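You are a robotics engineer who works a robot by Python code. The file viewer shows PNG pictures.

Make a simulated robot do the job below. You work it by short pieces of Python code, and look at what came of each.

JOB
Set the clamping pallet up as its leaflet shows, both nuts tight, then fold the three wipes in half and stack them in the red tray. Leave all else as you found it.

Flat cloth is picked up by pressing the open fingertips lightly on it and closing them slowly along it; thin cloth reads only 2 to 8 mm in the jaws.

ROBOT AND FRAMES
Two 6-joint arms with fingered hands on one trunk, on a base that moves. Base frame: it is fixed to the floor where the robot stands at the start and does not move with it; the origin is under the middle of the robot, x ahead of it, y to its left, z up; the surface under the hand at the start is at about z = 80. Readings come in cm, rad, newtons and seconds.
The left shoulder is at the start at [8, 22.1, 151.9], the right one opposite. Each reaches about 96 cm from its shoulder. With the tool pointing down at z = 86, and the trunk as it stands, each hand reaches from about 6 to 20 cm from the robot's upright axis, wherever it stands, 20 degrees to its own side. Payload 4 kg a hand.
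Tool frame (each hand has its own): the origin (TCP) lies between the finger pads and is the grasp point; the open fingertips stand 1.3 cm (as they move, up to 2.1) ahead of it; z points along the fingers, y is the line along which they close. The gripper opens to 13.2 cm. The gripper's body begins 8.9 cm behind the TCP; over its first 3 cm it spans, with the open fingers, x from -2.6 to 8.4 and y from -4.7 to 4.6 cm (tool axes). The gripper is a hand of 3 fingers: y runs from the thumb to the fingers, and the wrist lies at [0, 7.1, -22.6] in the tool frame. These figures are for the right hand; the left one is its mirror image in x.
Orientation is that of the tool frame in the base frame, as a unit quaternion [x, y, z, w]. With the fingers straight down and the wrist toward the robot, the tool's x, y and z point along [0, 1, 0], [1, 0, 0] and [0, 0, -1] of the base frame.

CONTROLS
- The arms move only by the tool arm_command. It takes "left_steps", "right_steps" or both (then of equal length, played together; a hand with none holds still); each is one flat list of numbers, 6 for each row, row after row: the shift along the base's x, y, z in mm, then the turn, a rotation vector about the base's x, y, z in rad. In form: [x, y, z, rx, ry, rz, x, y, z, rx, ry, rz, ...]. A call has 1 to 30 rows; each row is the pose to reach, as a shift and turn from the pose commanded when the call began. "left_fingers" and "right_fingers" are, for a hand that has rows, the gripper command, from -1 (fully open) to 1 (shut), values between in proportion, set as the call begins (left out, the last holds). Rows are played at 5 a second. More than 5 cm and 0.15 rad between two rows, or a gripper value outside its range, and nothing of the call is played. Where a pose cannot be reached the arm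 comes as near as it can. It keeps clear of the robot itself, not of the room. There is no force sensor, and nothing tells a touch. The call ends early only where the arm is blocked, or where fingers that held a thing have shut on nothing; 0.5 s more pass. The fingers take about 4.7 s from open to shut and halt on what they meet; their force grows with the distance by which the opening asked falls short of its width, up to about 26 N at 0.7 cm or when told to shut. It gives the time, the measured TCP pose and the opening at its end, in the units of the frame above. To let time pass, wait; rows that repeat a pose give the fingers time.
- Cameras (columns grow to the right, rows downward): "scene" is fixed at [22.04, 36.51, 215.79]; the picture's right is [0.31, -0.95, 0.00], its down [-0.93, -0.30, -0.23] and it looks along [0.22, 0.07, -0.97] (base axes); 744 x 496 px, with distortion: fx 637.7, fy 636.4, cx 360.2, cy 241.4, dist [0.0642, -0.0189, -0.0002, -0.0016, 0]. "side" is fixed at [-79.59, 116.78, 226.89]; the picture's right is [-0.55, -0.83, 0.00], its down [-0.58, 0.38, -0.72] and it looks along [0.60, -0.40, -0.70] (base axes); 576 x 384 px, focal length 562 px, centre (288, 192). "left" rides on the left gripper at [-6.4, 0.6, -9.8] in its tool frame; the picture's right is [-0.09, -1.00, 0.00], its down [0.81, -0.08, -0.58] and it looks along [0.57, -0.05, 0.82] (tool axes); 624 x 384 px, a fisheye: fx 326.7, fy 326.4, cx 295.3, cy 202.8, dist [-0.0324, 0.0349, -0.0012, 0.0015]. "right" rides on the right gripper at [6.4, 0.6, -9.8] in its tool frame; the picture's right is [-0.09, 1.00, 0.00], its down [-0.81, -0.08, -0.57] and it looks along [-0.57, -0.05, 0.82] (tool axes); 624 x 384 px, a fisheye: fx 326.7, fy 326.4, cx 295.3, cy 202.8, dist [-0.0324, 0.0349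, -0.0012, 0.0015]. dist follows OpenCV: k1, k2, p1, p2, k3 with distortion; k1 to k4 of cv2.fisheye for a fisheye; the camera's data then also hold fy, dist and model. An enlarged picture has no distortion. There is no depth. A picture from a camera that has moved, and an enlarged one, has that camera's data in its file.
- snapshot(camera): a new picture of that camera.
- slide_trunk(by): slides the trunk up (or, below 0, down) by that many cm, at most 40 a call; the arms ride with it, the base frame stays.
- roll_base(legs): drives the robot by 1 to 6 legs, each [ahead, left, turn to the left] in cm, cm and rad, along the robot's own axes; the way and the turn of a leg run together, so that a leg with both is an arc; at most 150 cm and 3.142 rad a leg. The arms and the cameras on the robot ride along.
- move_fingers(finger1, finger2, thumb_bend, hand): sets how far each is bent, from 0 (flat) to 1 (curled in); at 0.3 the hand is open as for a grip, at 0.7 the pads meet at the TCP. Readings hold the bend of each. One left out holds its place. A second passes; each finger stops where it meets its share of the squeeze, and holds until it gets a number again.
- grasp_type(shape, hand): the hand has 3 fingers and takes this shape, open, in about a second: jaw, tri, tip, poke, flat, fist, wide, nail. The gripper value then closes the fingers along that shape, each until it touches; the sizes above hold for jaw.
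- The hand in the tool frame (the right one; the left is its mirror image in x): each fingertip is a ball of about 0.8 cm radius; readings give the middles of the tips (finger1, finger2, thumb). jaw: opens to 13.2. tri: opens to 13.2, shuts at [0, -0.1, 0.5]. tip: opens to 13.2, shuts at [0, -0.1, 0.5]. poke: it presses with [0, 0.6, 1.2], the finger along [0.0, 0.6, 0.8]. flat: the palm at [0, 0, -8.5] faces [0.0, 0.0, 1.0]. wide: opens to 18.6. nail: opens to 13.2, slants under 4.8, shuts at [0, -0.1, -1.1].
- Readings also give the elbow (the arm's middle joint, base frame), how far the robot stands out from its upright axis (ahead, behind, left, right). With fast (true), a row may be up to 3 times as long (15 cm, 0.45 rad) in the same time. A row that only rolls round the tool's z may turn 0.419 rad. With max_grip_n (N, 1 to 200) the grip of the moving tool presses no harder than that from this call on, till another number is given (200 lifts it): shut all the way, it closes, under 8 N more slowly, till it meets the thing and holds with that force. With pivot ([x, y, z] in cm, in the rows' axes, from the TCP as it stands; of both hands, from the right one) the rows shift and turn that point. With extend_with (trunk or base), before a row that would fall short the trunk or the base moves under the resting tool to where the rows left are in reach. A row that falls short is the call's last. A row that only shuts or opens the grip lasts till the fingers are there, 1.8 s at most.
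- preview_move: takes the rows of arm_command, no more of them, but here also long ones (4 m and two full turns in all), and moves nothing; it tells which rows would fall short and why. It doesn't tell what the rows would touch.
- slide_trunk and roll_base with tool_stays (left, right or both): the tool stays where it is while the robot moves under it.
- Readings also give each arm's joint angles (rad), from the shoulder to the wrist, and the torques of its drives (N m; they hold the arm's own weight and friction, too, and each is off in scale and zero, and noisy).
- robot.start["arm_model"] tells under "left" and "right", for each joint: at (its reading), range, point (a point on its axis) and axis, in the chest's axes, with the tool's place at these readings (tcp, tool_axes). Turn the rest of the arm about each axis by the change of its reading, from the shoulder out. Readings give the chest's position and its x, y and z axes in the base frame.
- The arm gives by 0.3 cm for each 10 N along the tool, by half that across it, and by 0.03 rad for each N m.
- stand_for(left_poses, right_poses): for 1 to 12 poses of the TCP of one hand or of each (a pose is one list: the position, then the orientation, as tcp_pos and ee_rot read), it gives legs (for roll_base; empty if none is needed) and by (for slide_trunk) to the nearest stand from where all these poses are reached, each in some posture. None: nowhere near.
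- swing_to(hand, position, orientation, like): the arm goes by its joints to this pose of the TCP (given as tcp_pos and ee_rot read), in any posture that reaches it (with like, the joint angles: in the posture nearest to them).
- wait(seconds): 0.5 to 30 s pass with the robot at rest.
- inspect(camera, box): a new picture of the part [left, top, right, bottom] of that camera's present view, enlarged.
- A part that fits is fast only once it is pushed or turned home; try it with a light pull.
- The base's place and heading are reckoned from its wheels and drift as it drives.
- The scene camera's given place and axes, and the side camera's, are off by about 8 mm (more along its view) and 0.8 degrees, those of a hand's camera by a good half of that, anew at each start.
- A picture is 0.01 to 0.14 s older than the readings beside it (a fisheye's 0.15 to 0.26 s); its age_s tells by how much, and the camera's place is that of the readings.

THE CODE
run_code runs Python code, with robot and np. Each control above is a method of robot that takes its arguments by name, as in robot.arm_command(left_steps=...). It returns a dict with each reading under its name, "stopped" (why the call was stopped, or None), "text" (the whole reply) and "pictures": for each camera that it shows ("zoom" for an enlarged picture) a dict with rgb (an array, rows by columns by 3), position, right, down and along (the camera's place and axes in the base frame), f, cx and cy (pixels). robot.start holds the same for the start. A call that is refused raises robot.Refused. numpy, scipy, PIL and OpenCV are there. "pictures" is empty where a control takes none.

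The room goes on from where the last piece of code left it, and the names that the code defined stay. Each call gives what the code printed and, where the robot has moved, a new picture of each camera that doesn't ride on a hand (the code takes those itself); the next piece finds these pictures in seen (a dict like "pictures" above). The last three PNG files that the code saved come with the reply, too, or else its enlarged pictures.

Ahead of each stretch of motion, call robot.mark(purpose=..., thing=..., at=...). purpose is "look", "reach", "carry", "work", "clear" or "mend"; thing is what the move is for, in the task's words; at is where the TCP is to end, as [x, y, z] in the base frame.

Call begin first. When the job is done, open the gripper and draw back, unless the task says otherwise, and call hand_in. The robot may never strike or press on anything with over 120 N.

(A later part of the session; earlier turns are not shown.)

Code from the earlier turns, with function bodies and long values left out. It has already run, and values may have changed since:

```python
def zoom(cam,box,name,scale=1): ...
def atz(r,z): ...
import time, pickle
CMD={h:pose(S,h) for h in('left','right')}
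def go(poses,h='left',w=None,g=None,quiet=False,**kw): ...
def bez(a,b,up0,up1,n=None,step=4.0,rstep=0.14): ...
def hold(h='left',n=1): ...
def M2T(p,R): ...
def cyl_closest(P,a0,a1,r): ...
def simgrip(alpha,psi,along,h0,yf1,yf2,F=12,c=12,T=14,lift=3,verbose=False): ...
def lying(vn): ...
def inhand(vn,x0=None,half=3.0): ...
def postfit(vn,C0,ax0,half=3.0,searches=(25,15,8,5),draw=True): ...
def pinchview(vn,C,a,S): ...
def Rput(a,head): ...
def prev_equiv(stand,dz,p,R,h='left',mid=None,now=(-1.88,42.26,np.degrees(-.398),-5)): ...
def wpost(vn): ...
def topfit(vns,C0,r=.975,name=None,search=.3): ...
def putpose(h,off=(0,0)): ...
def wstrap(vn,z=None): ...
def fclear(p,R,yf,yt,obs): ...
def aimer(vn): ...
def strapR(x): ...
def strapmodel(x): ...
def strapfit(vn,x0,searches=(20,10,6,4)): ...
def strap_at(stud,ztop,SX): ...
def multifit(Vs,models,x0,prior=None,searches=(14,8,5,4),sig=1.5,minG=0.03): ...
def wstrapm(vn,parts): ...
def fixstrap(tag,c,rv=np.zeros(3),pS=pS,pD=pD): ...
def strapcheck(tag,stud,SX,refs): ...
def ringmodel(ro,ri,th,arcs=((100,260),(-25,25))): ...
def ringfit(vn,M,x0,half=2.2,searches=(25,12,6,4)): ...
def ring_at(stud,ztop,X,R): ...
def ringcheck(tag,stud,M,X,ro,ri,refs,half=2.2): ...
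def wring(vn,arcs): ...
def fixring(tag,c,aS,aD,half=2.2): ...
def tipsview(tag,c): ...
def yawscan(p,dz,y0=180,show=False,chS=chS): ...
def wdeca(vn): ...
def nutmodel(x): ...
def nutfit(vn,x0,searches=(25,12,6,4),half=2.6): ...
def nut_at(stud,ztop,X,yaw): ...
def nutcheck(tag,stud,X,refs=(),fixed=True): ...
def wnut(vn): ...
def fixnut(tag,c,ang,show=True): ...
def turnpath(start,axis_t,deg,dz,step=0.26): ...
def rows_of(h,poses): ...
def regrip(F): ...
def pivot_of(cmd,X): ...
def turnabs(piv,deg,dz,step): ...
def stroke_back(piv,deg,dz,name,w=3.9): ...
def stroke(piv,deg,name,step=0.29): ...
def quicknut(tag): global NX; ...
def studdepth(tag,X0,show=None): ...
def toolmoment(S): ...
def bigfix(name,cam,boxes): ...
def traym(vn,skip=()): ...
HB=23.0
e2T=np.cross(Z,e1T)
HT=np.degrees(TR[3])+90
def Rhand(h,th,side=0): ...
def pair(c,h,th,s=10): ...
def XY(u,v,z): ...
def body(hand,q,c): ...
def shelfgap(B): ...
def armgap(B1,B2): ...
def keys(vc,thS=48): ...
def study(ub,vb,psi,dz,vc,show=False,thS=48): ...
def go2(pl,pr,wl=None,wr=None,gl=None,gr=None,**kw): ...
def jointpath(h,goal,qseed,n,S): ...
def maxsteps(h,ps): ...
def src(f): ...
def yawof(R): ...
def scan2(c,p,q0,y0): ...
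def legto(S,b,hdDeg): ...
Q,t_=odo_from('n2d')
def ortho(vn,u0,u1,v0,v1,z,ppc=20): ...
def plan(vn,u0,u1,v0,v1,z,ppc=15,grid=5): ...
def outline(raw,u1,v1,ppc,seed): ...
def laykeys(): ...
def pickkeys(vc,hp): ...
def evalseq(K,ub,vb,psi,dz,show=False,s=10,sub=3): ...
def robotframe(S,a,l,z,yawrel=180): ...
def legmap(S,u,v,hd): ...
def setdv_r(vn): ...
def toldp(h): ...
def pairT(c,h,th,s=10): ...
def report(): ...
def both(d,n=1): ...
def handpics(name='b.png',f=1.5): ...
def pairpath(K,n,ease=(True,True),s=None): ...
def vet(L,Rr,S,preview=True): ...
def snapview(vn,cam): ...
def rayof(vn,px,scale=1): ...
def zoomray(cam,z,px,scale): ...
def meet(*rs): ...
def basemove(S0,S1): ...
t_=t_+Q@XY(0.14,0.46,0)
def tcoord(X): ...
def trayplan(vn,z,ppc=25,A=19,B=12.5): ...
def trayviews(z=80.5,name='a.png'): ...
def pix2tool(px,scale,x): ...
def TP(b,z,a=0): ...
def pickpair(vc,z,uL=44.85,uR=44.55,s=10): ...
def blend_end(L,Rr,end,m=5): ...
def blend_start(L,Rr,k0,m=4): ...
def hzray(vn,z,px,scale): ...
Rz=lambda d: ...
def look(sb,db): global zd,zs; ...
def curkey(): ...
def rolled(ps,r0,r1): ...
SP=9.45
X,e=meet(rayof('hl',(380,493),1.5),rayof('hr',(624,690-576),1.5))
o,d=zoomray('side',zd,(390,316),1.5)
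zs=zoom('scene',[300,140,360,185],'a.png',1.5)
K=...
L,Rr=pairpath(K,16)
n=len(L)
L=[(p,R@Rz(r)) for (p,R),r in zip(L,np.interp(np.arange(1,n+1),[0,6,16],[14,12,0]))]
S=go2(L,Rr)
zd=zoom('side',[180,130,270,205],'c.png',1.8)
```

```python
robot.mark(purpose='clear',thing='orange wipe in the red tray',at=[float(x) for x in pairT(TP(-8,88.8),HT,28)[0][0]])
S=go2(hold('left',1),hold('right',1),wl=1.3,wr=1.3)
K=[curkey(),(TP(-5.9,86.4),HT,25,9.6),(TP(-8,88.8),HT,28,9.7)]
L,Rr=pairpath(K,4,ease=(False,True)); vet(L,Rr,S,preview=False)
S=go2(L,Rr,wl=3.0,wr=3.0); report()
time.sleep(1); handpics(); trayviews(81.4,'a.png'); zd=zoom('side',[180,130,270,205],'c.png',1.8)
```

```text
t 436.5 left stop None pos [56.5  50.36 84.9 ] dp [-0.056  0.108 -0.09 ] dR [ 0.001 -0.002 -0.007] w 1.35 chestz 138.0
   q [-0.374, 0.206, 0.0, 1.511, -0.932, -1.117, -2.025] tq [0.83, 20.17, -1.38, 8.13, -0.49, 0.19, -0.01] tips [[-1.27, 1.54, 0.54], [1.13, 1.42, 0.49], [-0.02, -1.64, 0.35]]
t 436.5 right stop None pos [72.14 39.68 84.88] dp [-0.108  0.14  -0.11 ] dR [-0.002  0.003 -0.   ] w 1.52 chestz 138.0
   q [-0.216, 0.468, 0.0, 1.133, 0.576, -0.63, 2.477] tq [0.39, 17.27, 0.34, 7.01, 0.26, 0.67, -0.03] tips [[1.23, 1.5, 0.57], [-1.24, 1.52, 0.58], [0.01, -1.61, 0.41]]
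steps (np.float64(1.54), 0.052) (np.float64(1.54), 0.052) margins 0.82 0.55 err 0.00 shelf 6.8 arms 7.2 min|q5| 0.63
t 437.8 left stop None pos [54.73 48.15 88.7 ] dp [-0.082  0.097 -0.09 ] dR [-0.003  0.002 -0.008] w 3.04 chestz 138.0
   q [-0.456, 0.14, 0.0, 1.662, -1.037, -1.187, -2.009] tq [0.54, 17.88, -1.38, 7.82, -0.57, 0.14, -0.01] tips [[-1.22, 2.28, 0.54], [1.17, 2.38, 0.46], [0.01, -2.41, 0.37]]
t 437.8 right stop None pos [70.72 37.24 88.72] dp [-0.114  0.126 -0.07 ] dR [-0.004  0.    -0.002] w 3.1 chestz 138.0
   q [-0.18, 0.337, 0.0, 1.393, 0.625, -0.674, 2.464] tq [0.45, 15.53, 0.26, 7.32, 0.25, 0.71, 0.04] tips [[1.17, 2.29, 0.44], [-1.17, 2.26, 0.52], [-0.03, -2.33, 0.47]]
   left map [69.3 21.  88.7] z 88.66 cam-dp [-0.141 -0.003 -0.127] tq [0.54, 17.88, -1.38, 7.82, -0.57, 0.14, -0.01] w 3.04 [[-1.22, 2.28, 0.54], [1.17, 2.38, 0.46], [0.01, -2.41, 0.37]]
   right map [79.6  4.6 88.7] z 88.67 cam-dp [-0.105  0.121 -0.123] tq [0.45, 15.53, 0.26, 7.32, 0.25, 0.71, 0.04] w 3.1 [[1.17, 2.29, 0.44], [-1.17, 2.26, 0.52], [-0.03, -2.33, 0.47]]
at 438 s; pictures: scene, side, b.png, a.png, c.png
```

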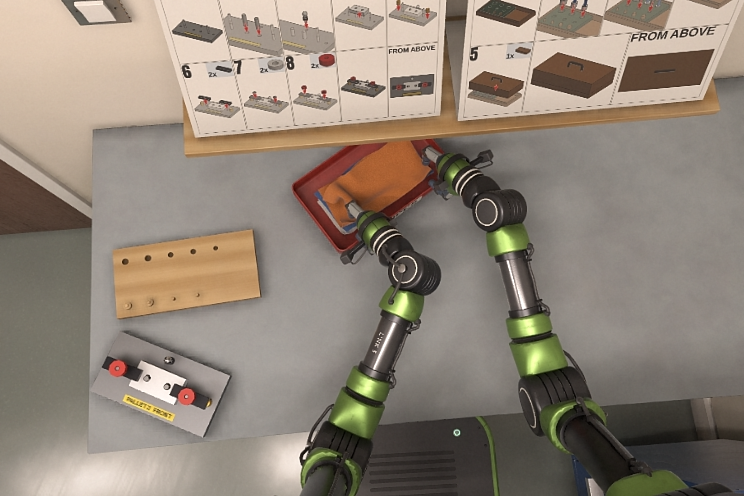

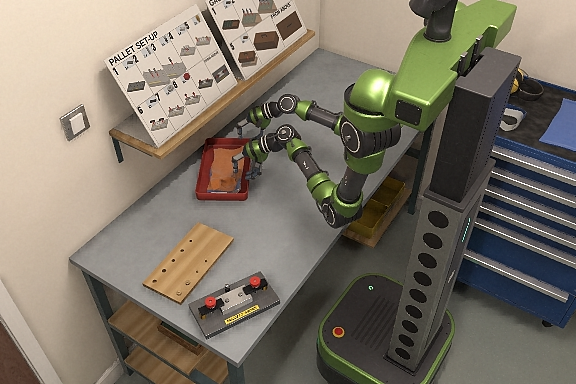

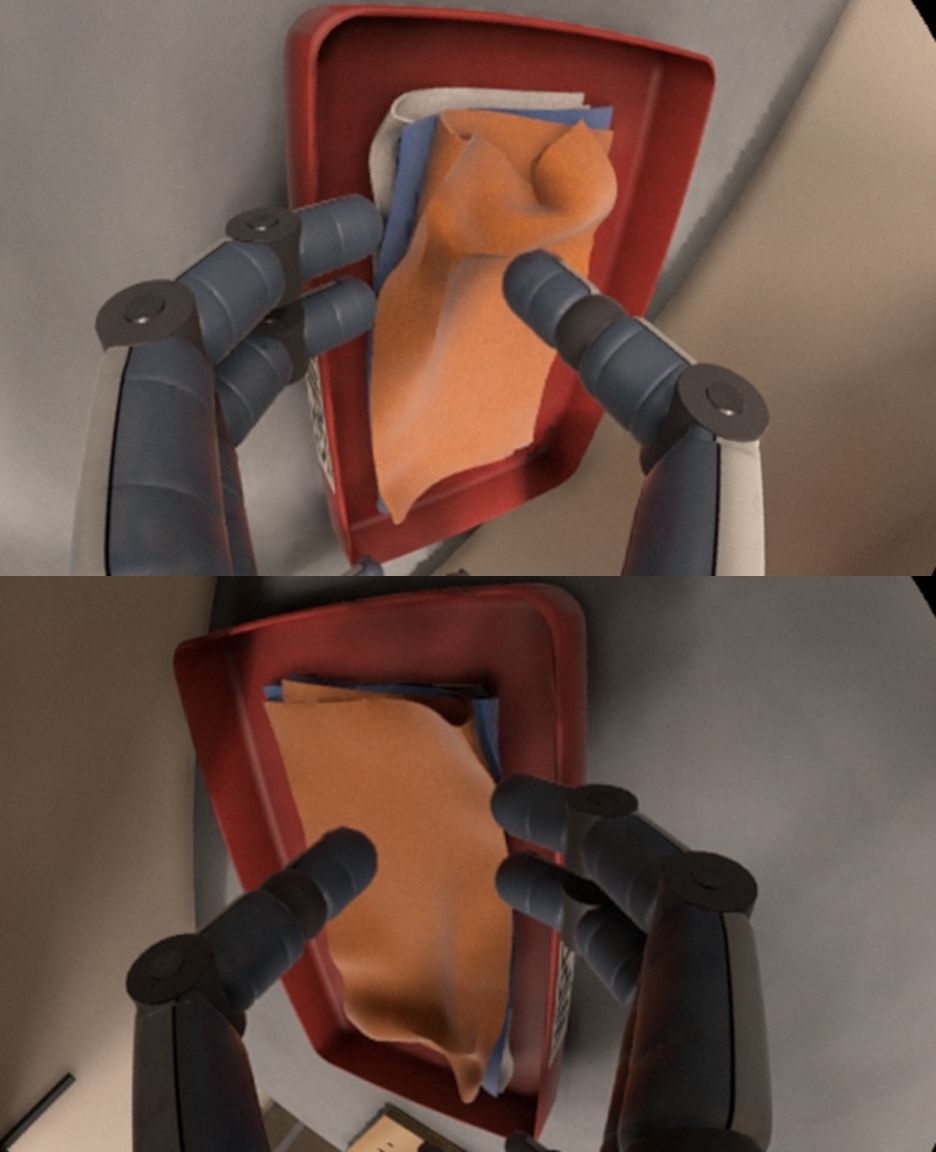

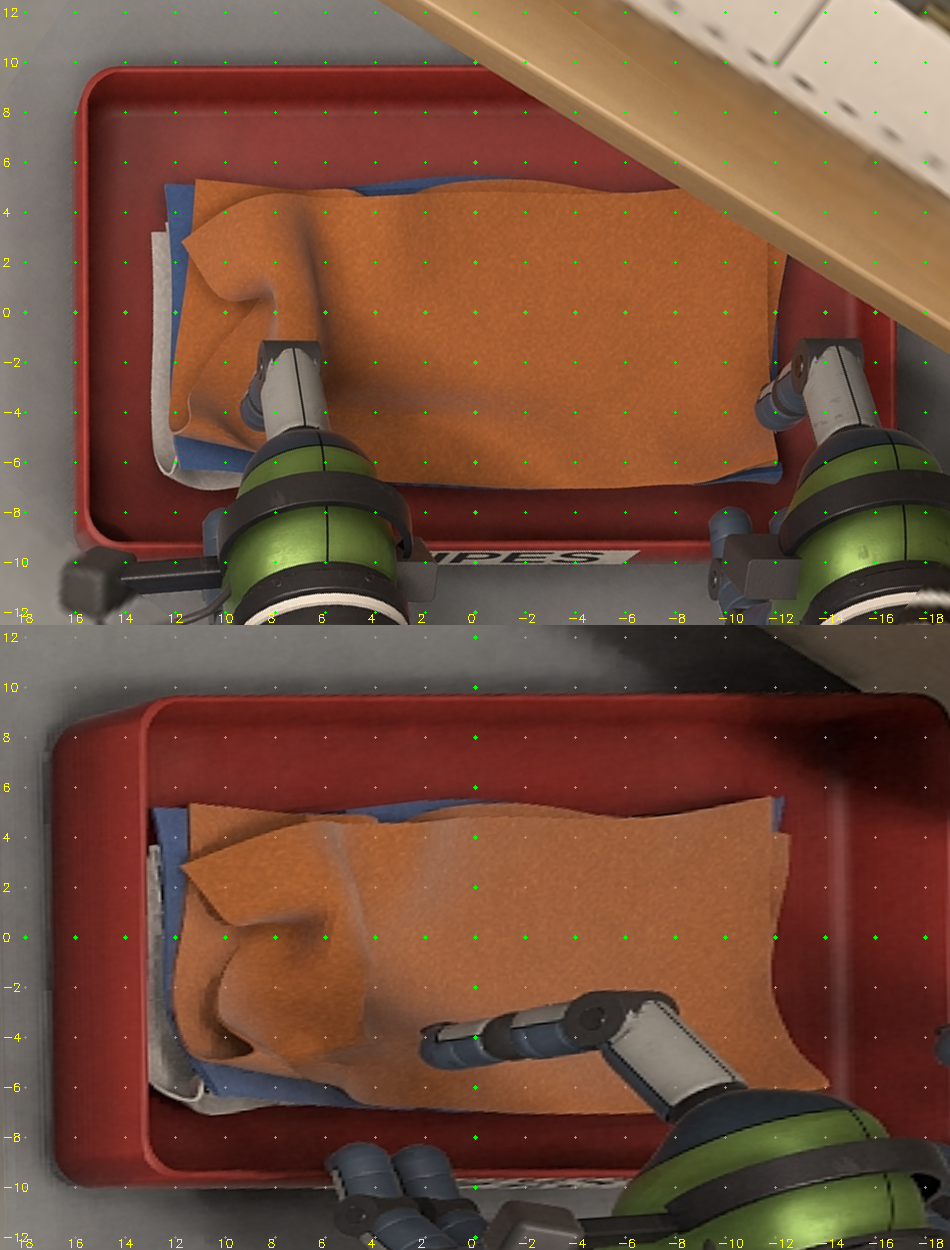

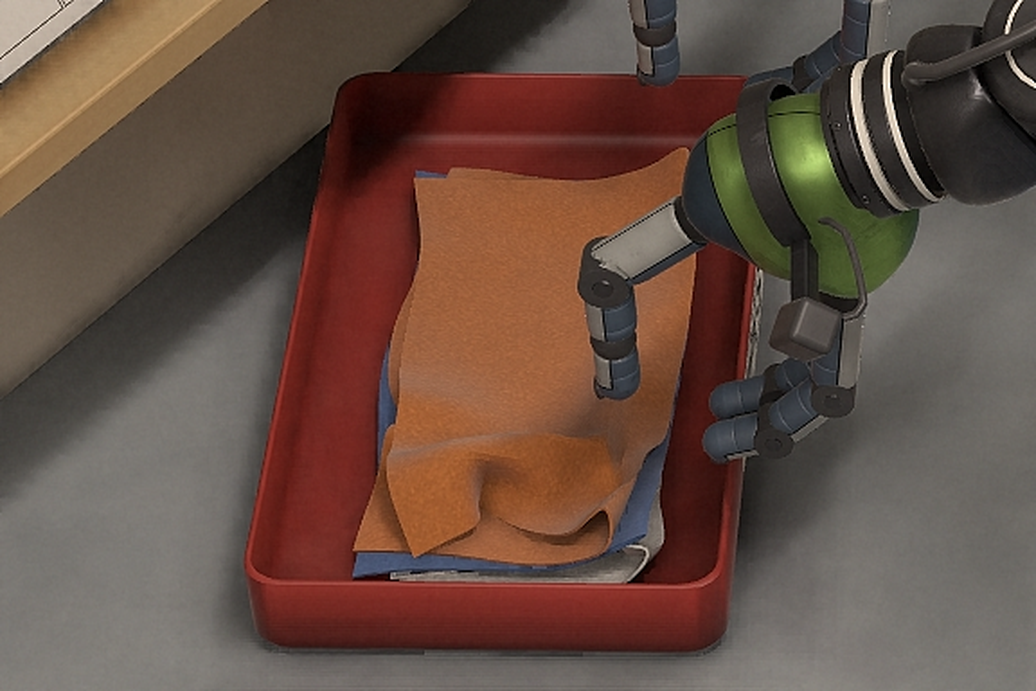

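```python
snapview('hl','left')
zl=zoom('left',[260,55,430,195],'a.png',1.8); zd=zoom('side',[205,163,241,195],'c.png',1.8); zs=zoom('scene',[308,172,368,232],'b.png',1.4)
```

```text
at 438 s; pictures: a.png, c.png, b.png
```

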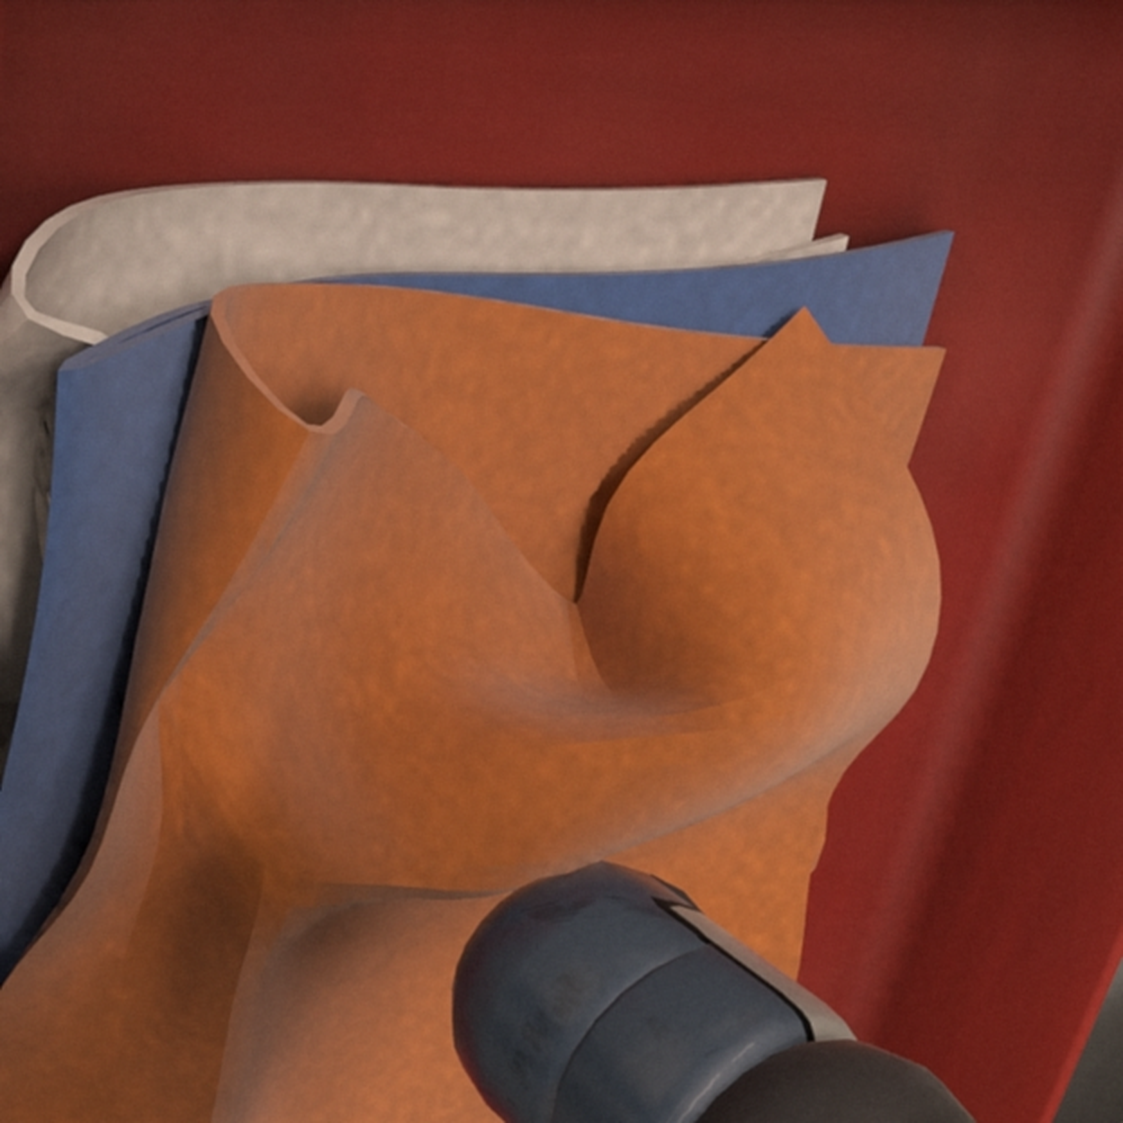

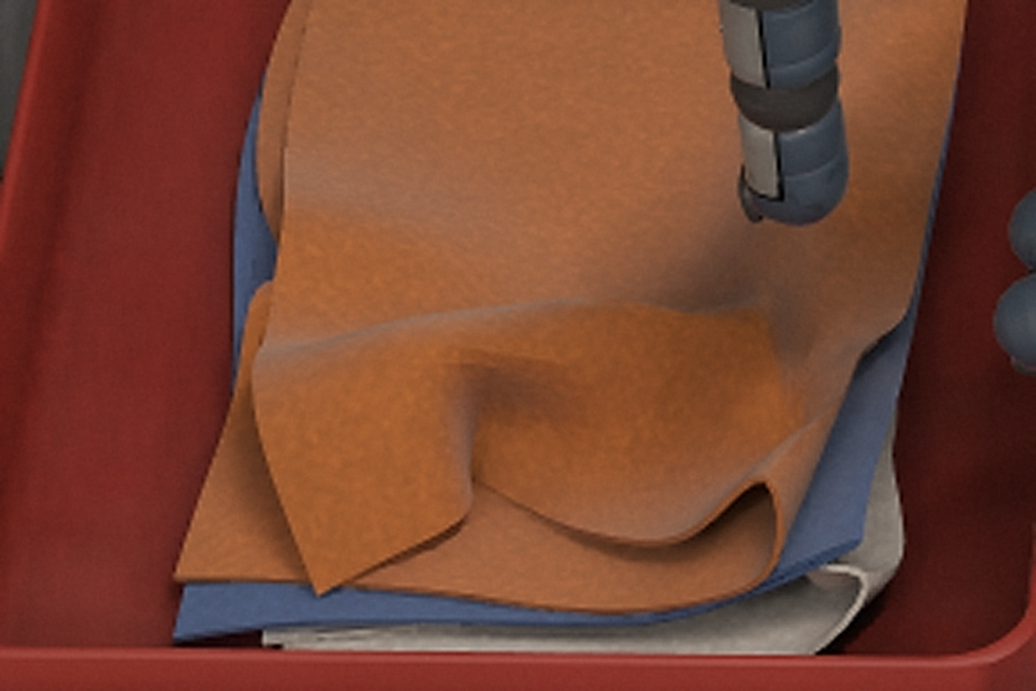

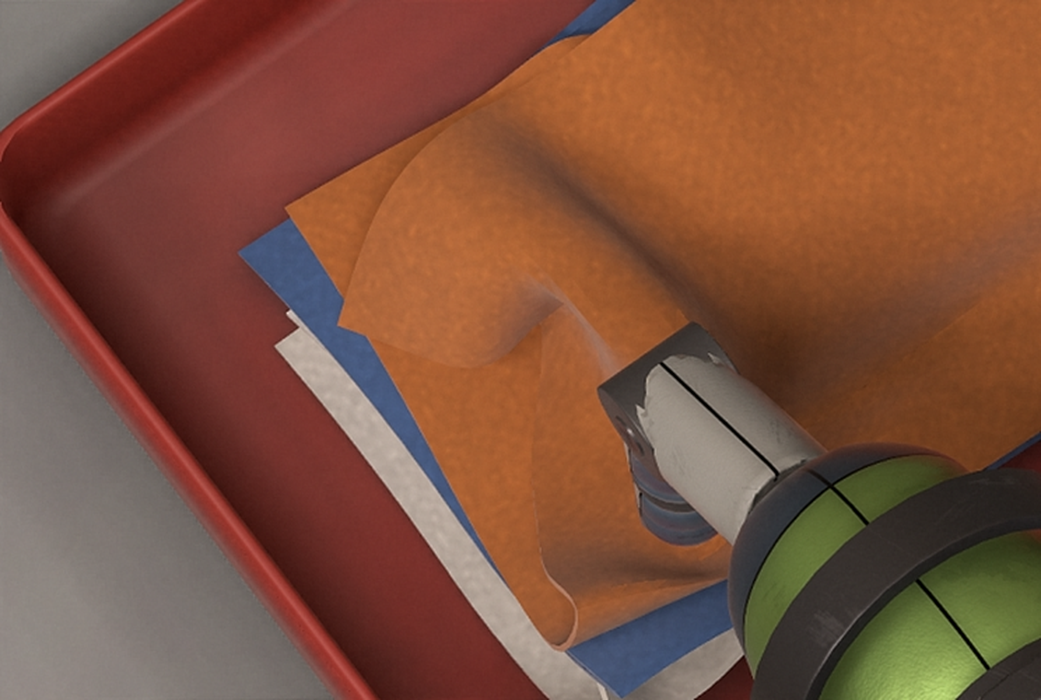

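```python
F={'top corner':((805,307),(321,595),(338,325)),'lower corner':((944,349),(174,579),(285,208)),'blue corner':((953,232),(173,640),(238,252)),'white corner':((826,180),None,(275,347)),
   'tuck':((577,600),(472,478),(541,335)),'fold top':((320,430),(765,480),(575,615)),'edge bump':((600,510),(462,520),(478,366))}
for k,(a,b,c_) in F.items():
    rs=[hzray('hl',zl,a,1.8),zoomray('scene',zs,c_,1.4)]+([zoomray('side',zd,b,1.8)] if b else [])
    X,e=meet(*rs); print(k,tcoord(X),e)
X,e=meet(zoomray('side',zd,(258,352),1.8),zoomray('scene',zs,(450,128),1.4)); print('crest end',tcoord(X),e)
for px in ((400,318),(560,300),(700,310)):
    r=zoomray('side',zd,px,1.8); print('crest ray',[tcoord(atz(r,z)) for z in (82.5,83.5,84.5)])
for px in ((520,150),(600,230),(690,310)):
    r=zoomray('scene',zs,px,1.4); print('crest scene',[tcoord(atz(r,z)) for z in (83.5,)])
```

```text
top corner [11.71  2.82 81.32] [0.02, 0.03, 0.02]
lower corner [11.11  5.42 81.06] [0.02, 0.02, 0.02]
blue corner [12.31  5.32 80.78] [0.01, 0.01, 0.01]
white corner [12.82  3.44 80.52] [0.01, 0.01]
tuck [ 8.72  0.47 81.31] [0.04, 0.08, 0.07]
fold top [11.9  -5.09 84.4 ] [0.05, 0.06, 0.04]
edge bump [ 9.91  0.54 81.41] [0.19, 0.18, 0.04]
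crest end [ 8.08  4.09 83.61] [0.02, 0.02]
crest ray [array([ 5.97,  1.99, 82.5 ]), array([ 7.05,  1.78, 83.5 ]), array([ 8.12,  1.56, 84.5 ])]
crest ray [array([ 5.45, -0.75, 82.5 ]), array([ 6.53, -0.94, 83.5 ]), array([ 7.61, -1.14, 84.5 ])]
crest ray [array([ 5.66, -3.21, 82.5 ]), array([ 6.74, -3.39, 83.5 ]), array([ 7.82, -3.57, 84.5 ])]
crest scene [array([ 7.27,  2.96, 83.5 ])]
crest scene [array([ 7. ,  0.8, 83.5])]
crest scene [array([ 6.58, -1.47, 83.5 ])]
at 438 s; pictures: none, as the robot has not moved
```

```python
def lp(a,b,z,th,roll=0): return M2T(TP(b,z,a),Rhand(HT,th)@Rz(roll))
TH=8
# lowest point of the two fingers under the TCP when shut
low=0.45*np.cos(np.radians(TH))+0.55*np.sin(np.radians(TH))+0.78; back=0.55*np.cos(np.radians(TH))-0.45*np.sin(np.radians(TH)); print(low,back)
st=lp(11.1,-0.5+back,83.9,TH)
L=bez(CMD['left'],st,[0,0,0]+Q@e2T*4,[0,0,4.0],n=10)
Rend=M2T(XY(56,-14,96),Rhand(HB+14,12)); Rr=bez(CMD['right'],Rend,Q@(-6*e2T+[0,0,3]),0,n=10)
assert vet(L,Rr,S)
for p,R in L: print(tcoord(Q.T@(p-t_)))
robot.mark(purpose='mend',thing='orange wipe: smooth its top corner',at=[float(x) for x in st[0]])
S=go2(L,Rr,gl=1.0,wr=6.0,max_grip_n=4); report()
def leftlook():
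    global zl,zd,zs
    time.sleep(.5); snapview('hl','left'); zl=zoom('left',[170,50,470,290],'a.png',1.6); zd=zoom('side',[200,155,245,197],'c.png',1.6); trayviews(81.4,'b.png')
leftlook()
```

```text
1.3021658364617426 0.4820195423758343
steps (np.float64(1.27), 0.042) (np.float64(5.0), 0.05) margins 0.74 0.21 err 0.00 shelf 6.7 arms 7.7 min|q5| 0.71
every row is in reach
[ 9.72 -7.15 88.79]
[ 9.8  -6.08 88.72]
[ 9.95 -4.88 88.57]
[10.15 -3.66 88.29]
[10.4  -2.51 87.85]
[10.65 -1.53 87.24]
[10.85 -0.79 86.48]
[11.   -0.31 85.61]
[11.08 -0.08 84.71]
[11.1  -0.02 83.9 ]
t 440.3 left stop None pos [58.13 55.54 83.77] dp [-0.026  0.106 -0.12 ] dR [-0.003 -0.004 -0.004] w 0.0 chestz 138.0
   q [-0.19, 0.358, 0.0, 1.354, -0.613, -1.121, -2.26] tq [1.08, 23.75, -1.32, 8.13, -0.33, 0.29, 0.02] tips [[-1.23, 0.59, 0.4], [1.2, 0.63, 0.42], [-0.01, -0.41, 0.33]]
t 440.3 right stop None pos [56.61 10.78 95.93] dp [-0.063  0.083 -0.06 ] dR [-0.001 -0.004 -0.003] w 6.01 chestz 138.0
   q [0.138, -0.12, 0.0, 2.295, 0.332, -1.318, 2.791] tq [-0.81, 7.66, -0.11, 6.46, 0.12, 0.63, -0.05] tips [[1.21, 3.82, 0.48], [-1.17, 3.81, 0.43], [-0.05, -3.88, 0.38]]
   left map [75.4 26.4 83.8] z 83.75 cam-dp [-0.106  0.009 -0.137] tq [1.08, 23.75, -1.32, 8.13, -0.33, 0.29, 0.02] w 0.0 [[-1.23, 0.59, 0.4], [1.2, 0.63, 0.42], [-0.01, -0.41, 0.33]]
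   right map [ 56.  -13.9  95.9] z 95.87 cam-dp [-0.059  0.087 -0.117] tq [-0.81, 7.66, -0.11, 6.46, 0.12, 0.63, -0.05] w 6.01 [[1.21, 3.82, 0.48], [-1.17, 3.81, 0.43], [-0.05, -3.88, 0.38]]
at 440 s; pictures: scene, side, a.png, c.png, b.png
```

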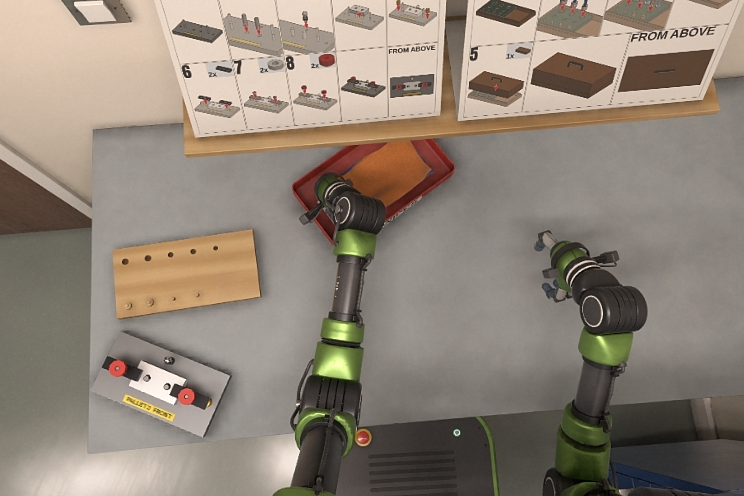

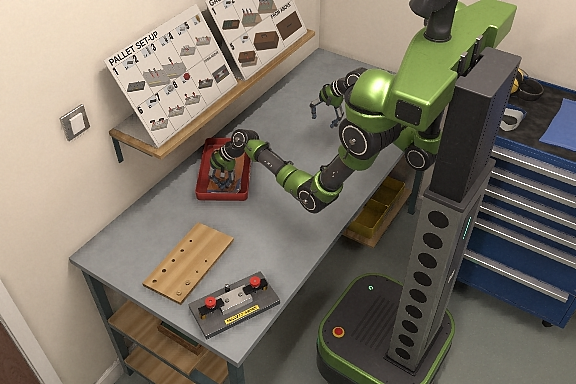

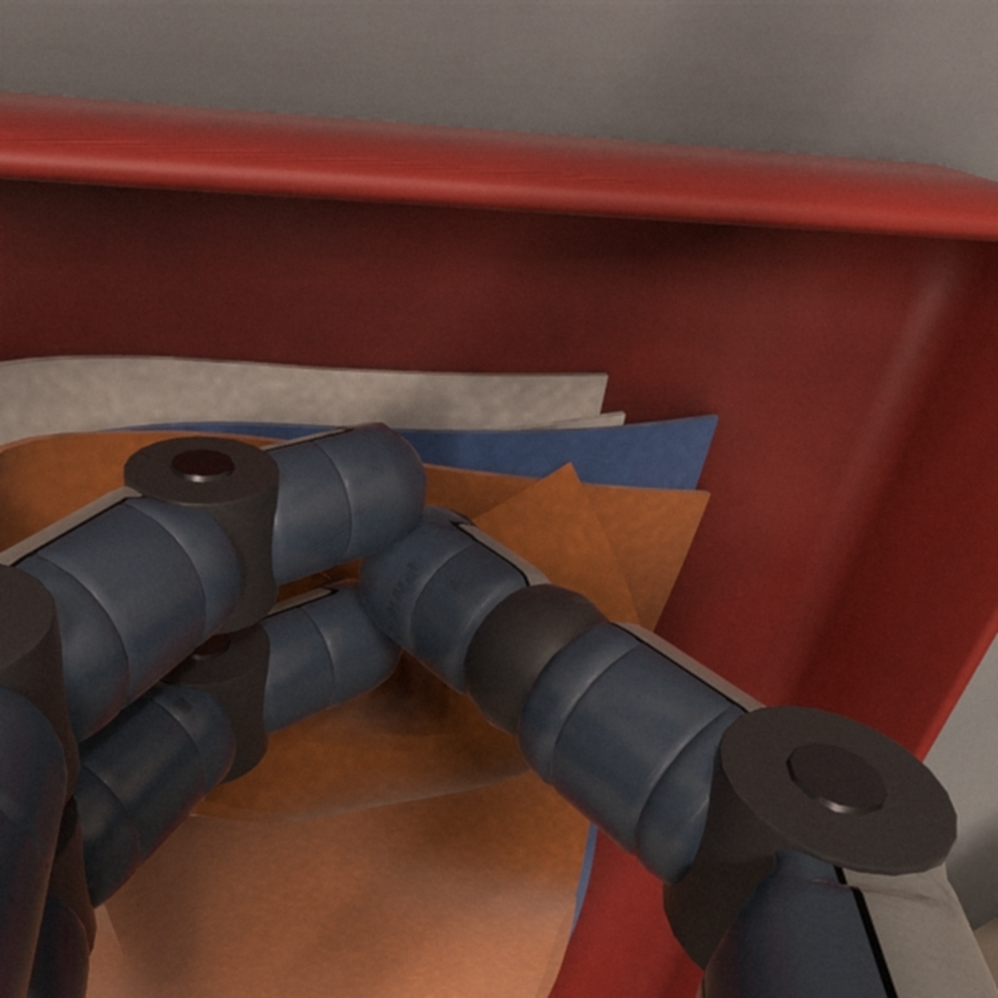

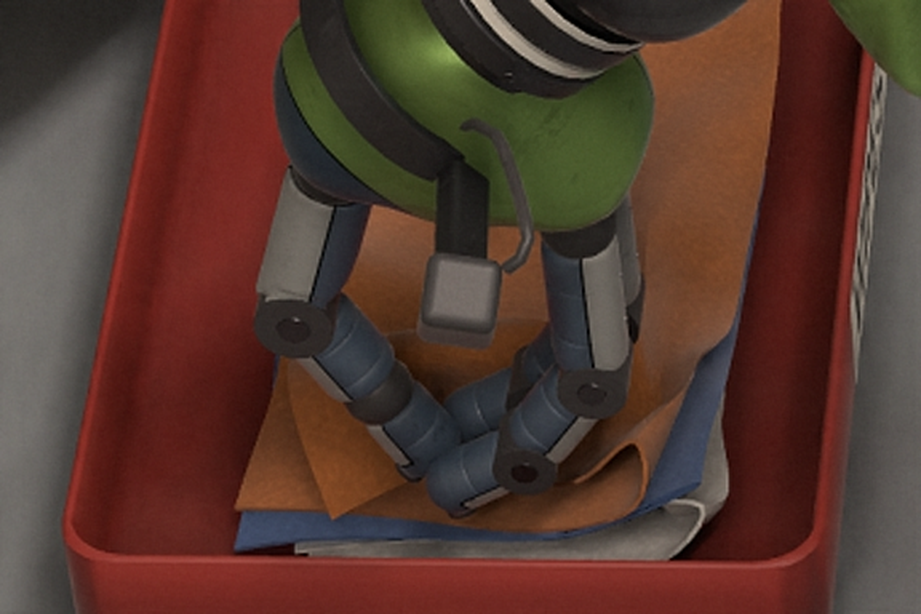

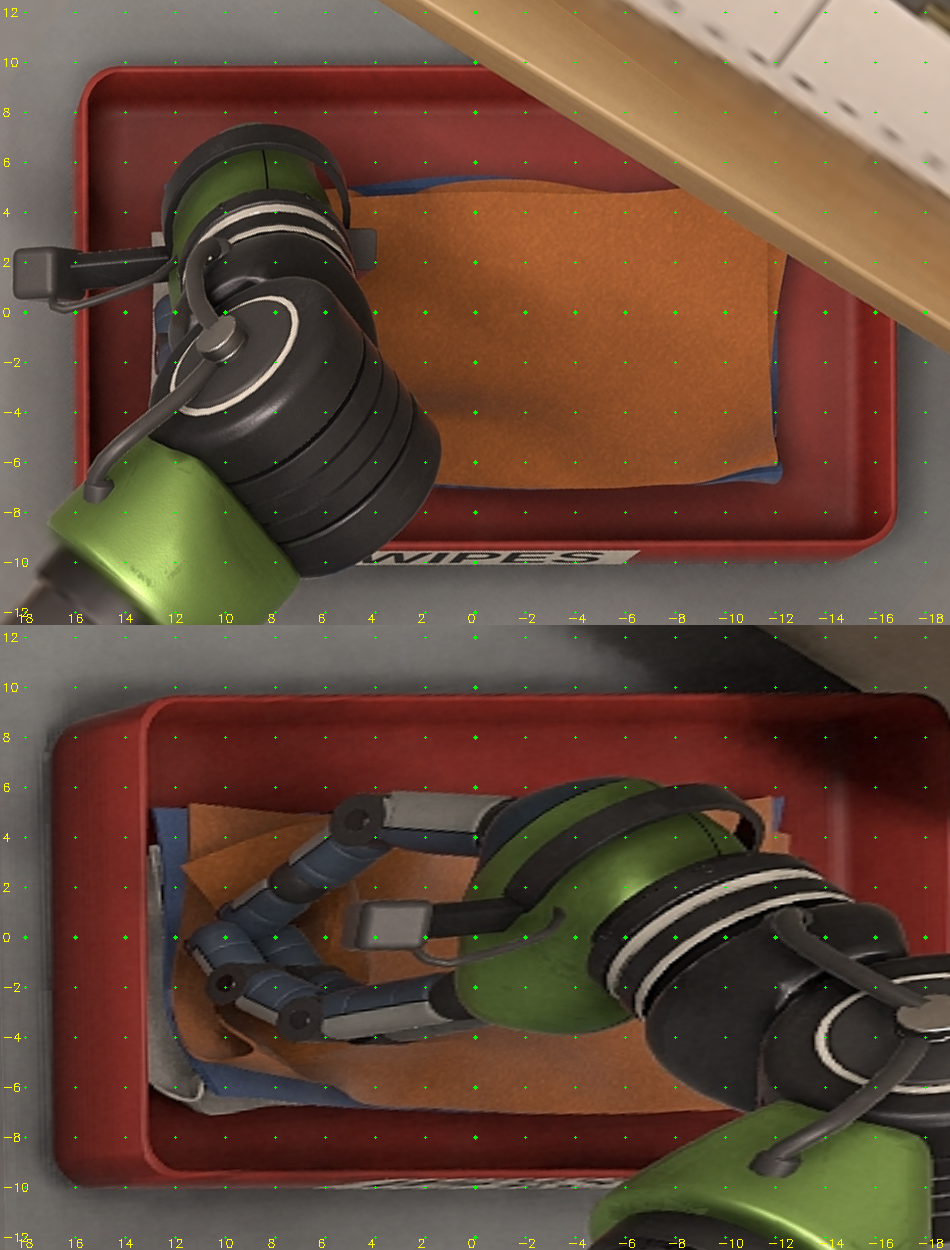

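```python
leftlook()
```

```text
at 440 s; pictures: a.png, c.png, b.png
```

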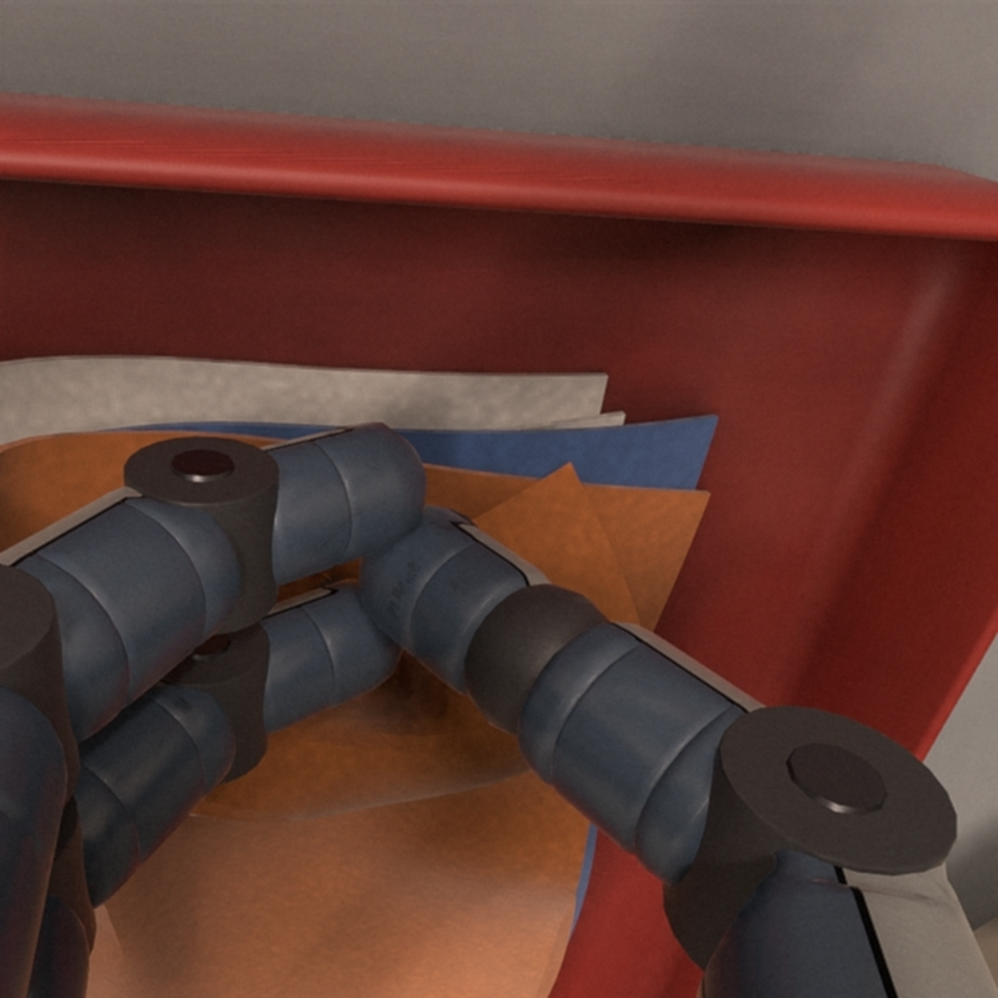

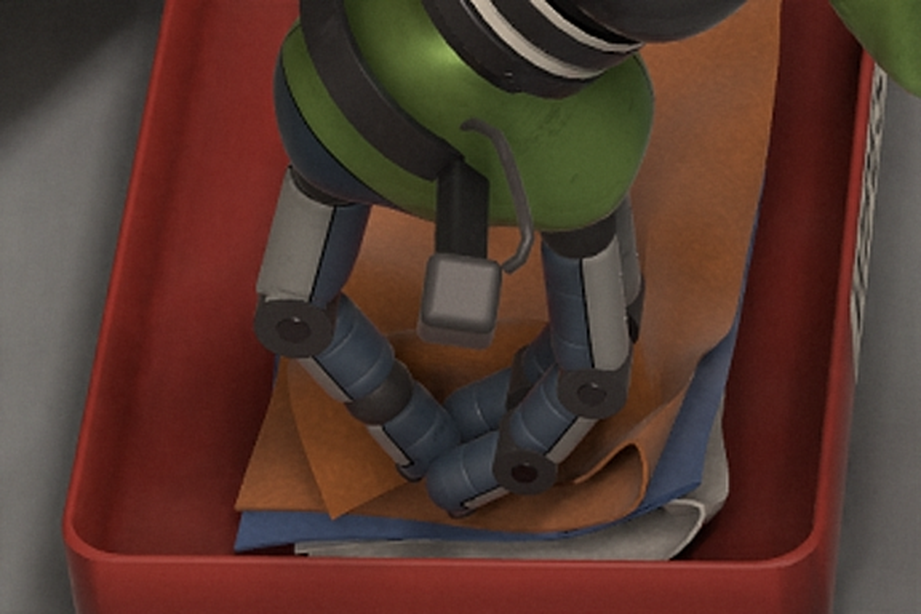

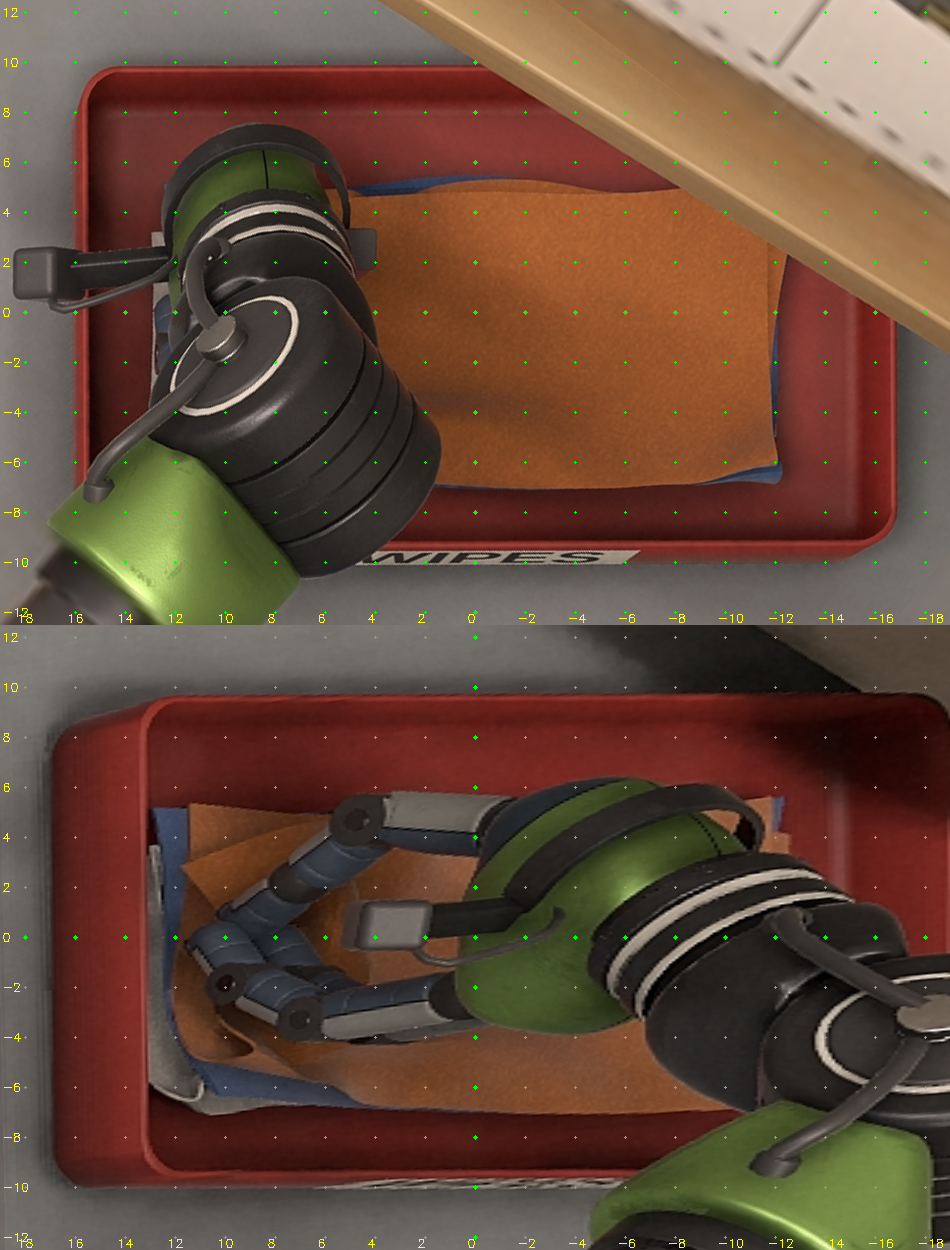

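```python
robot.mark(purpose='mend',thing='orange wipe: smooth its top corner',at=list(map(float,lp(11.2,1.7,83.0,8)[0])))
P=[lp(11.1,0.0,83.45,8),lp(11.1,0.1,83.15,8),lp(11.1,0.5,83.07,8),lp(11.15,1.1,83.03,8),lp(11.2,1.7,83.0,8)]
S=go(P); report(); leftlook()
```

```text
t 441.7 stop None pos [58.99 56.97 82.92] dp [-0.052  0.06  -0.07 ] dR [-0.003 -0.006 -0.004] w 0.0 chestz 138.0
   q [-0.168, 0.391, 0.0, 1.279, -0.613, -1.072, -2.255] tq [1.27, 24.83, -1.27, 7.77, -0.39, 0.28, 0.02] tips [[-1.23, 0.59, 0.4], [1.26, 0.66, 0.54], [0.02, -0.28, 0.37]]
   left map [76.8 27.3 82.9] z 82.90 cam-dp [-0.13  -0.03  -0.087] tq [1.27, 24.83, -1.27, 7.77, -0.39, 0.28, 0.02] w 0.0 [[-1.23, 0.59, 0.4], [1.26, 0.66, 0.54], [0.02, -0.28, 0.37]]
   right map [ 56.  -13.9  95.9] z 95.90 cam-dp [-0.059  0.097 -0.087] tq [-0.16, 6.11, 0.2, 6.99, 0.23, 0.69, -0.13] w 6.01 [[1.21, 3.82, 0.48], [-1.17, 3.81, 0.43], [-0.05, -3.88, 0.38]]
at 444 s; pictures: scene, side, a.png, c.png, b.png
```

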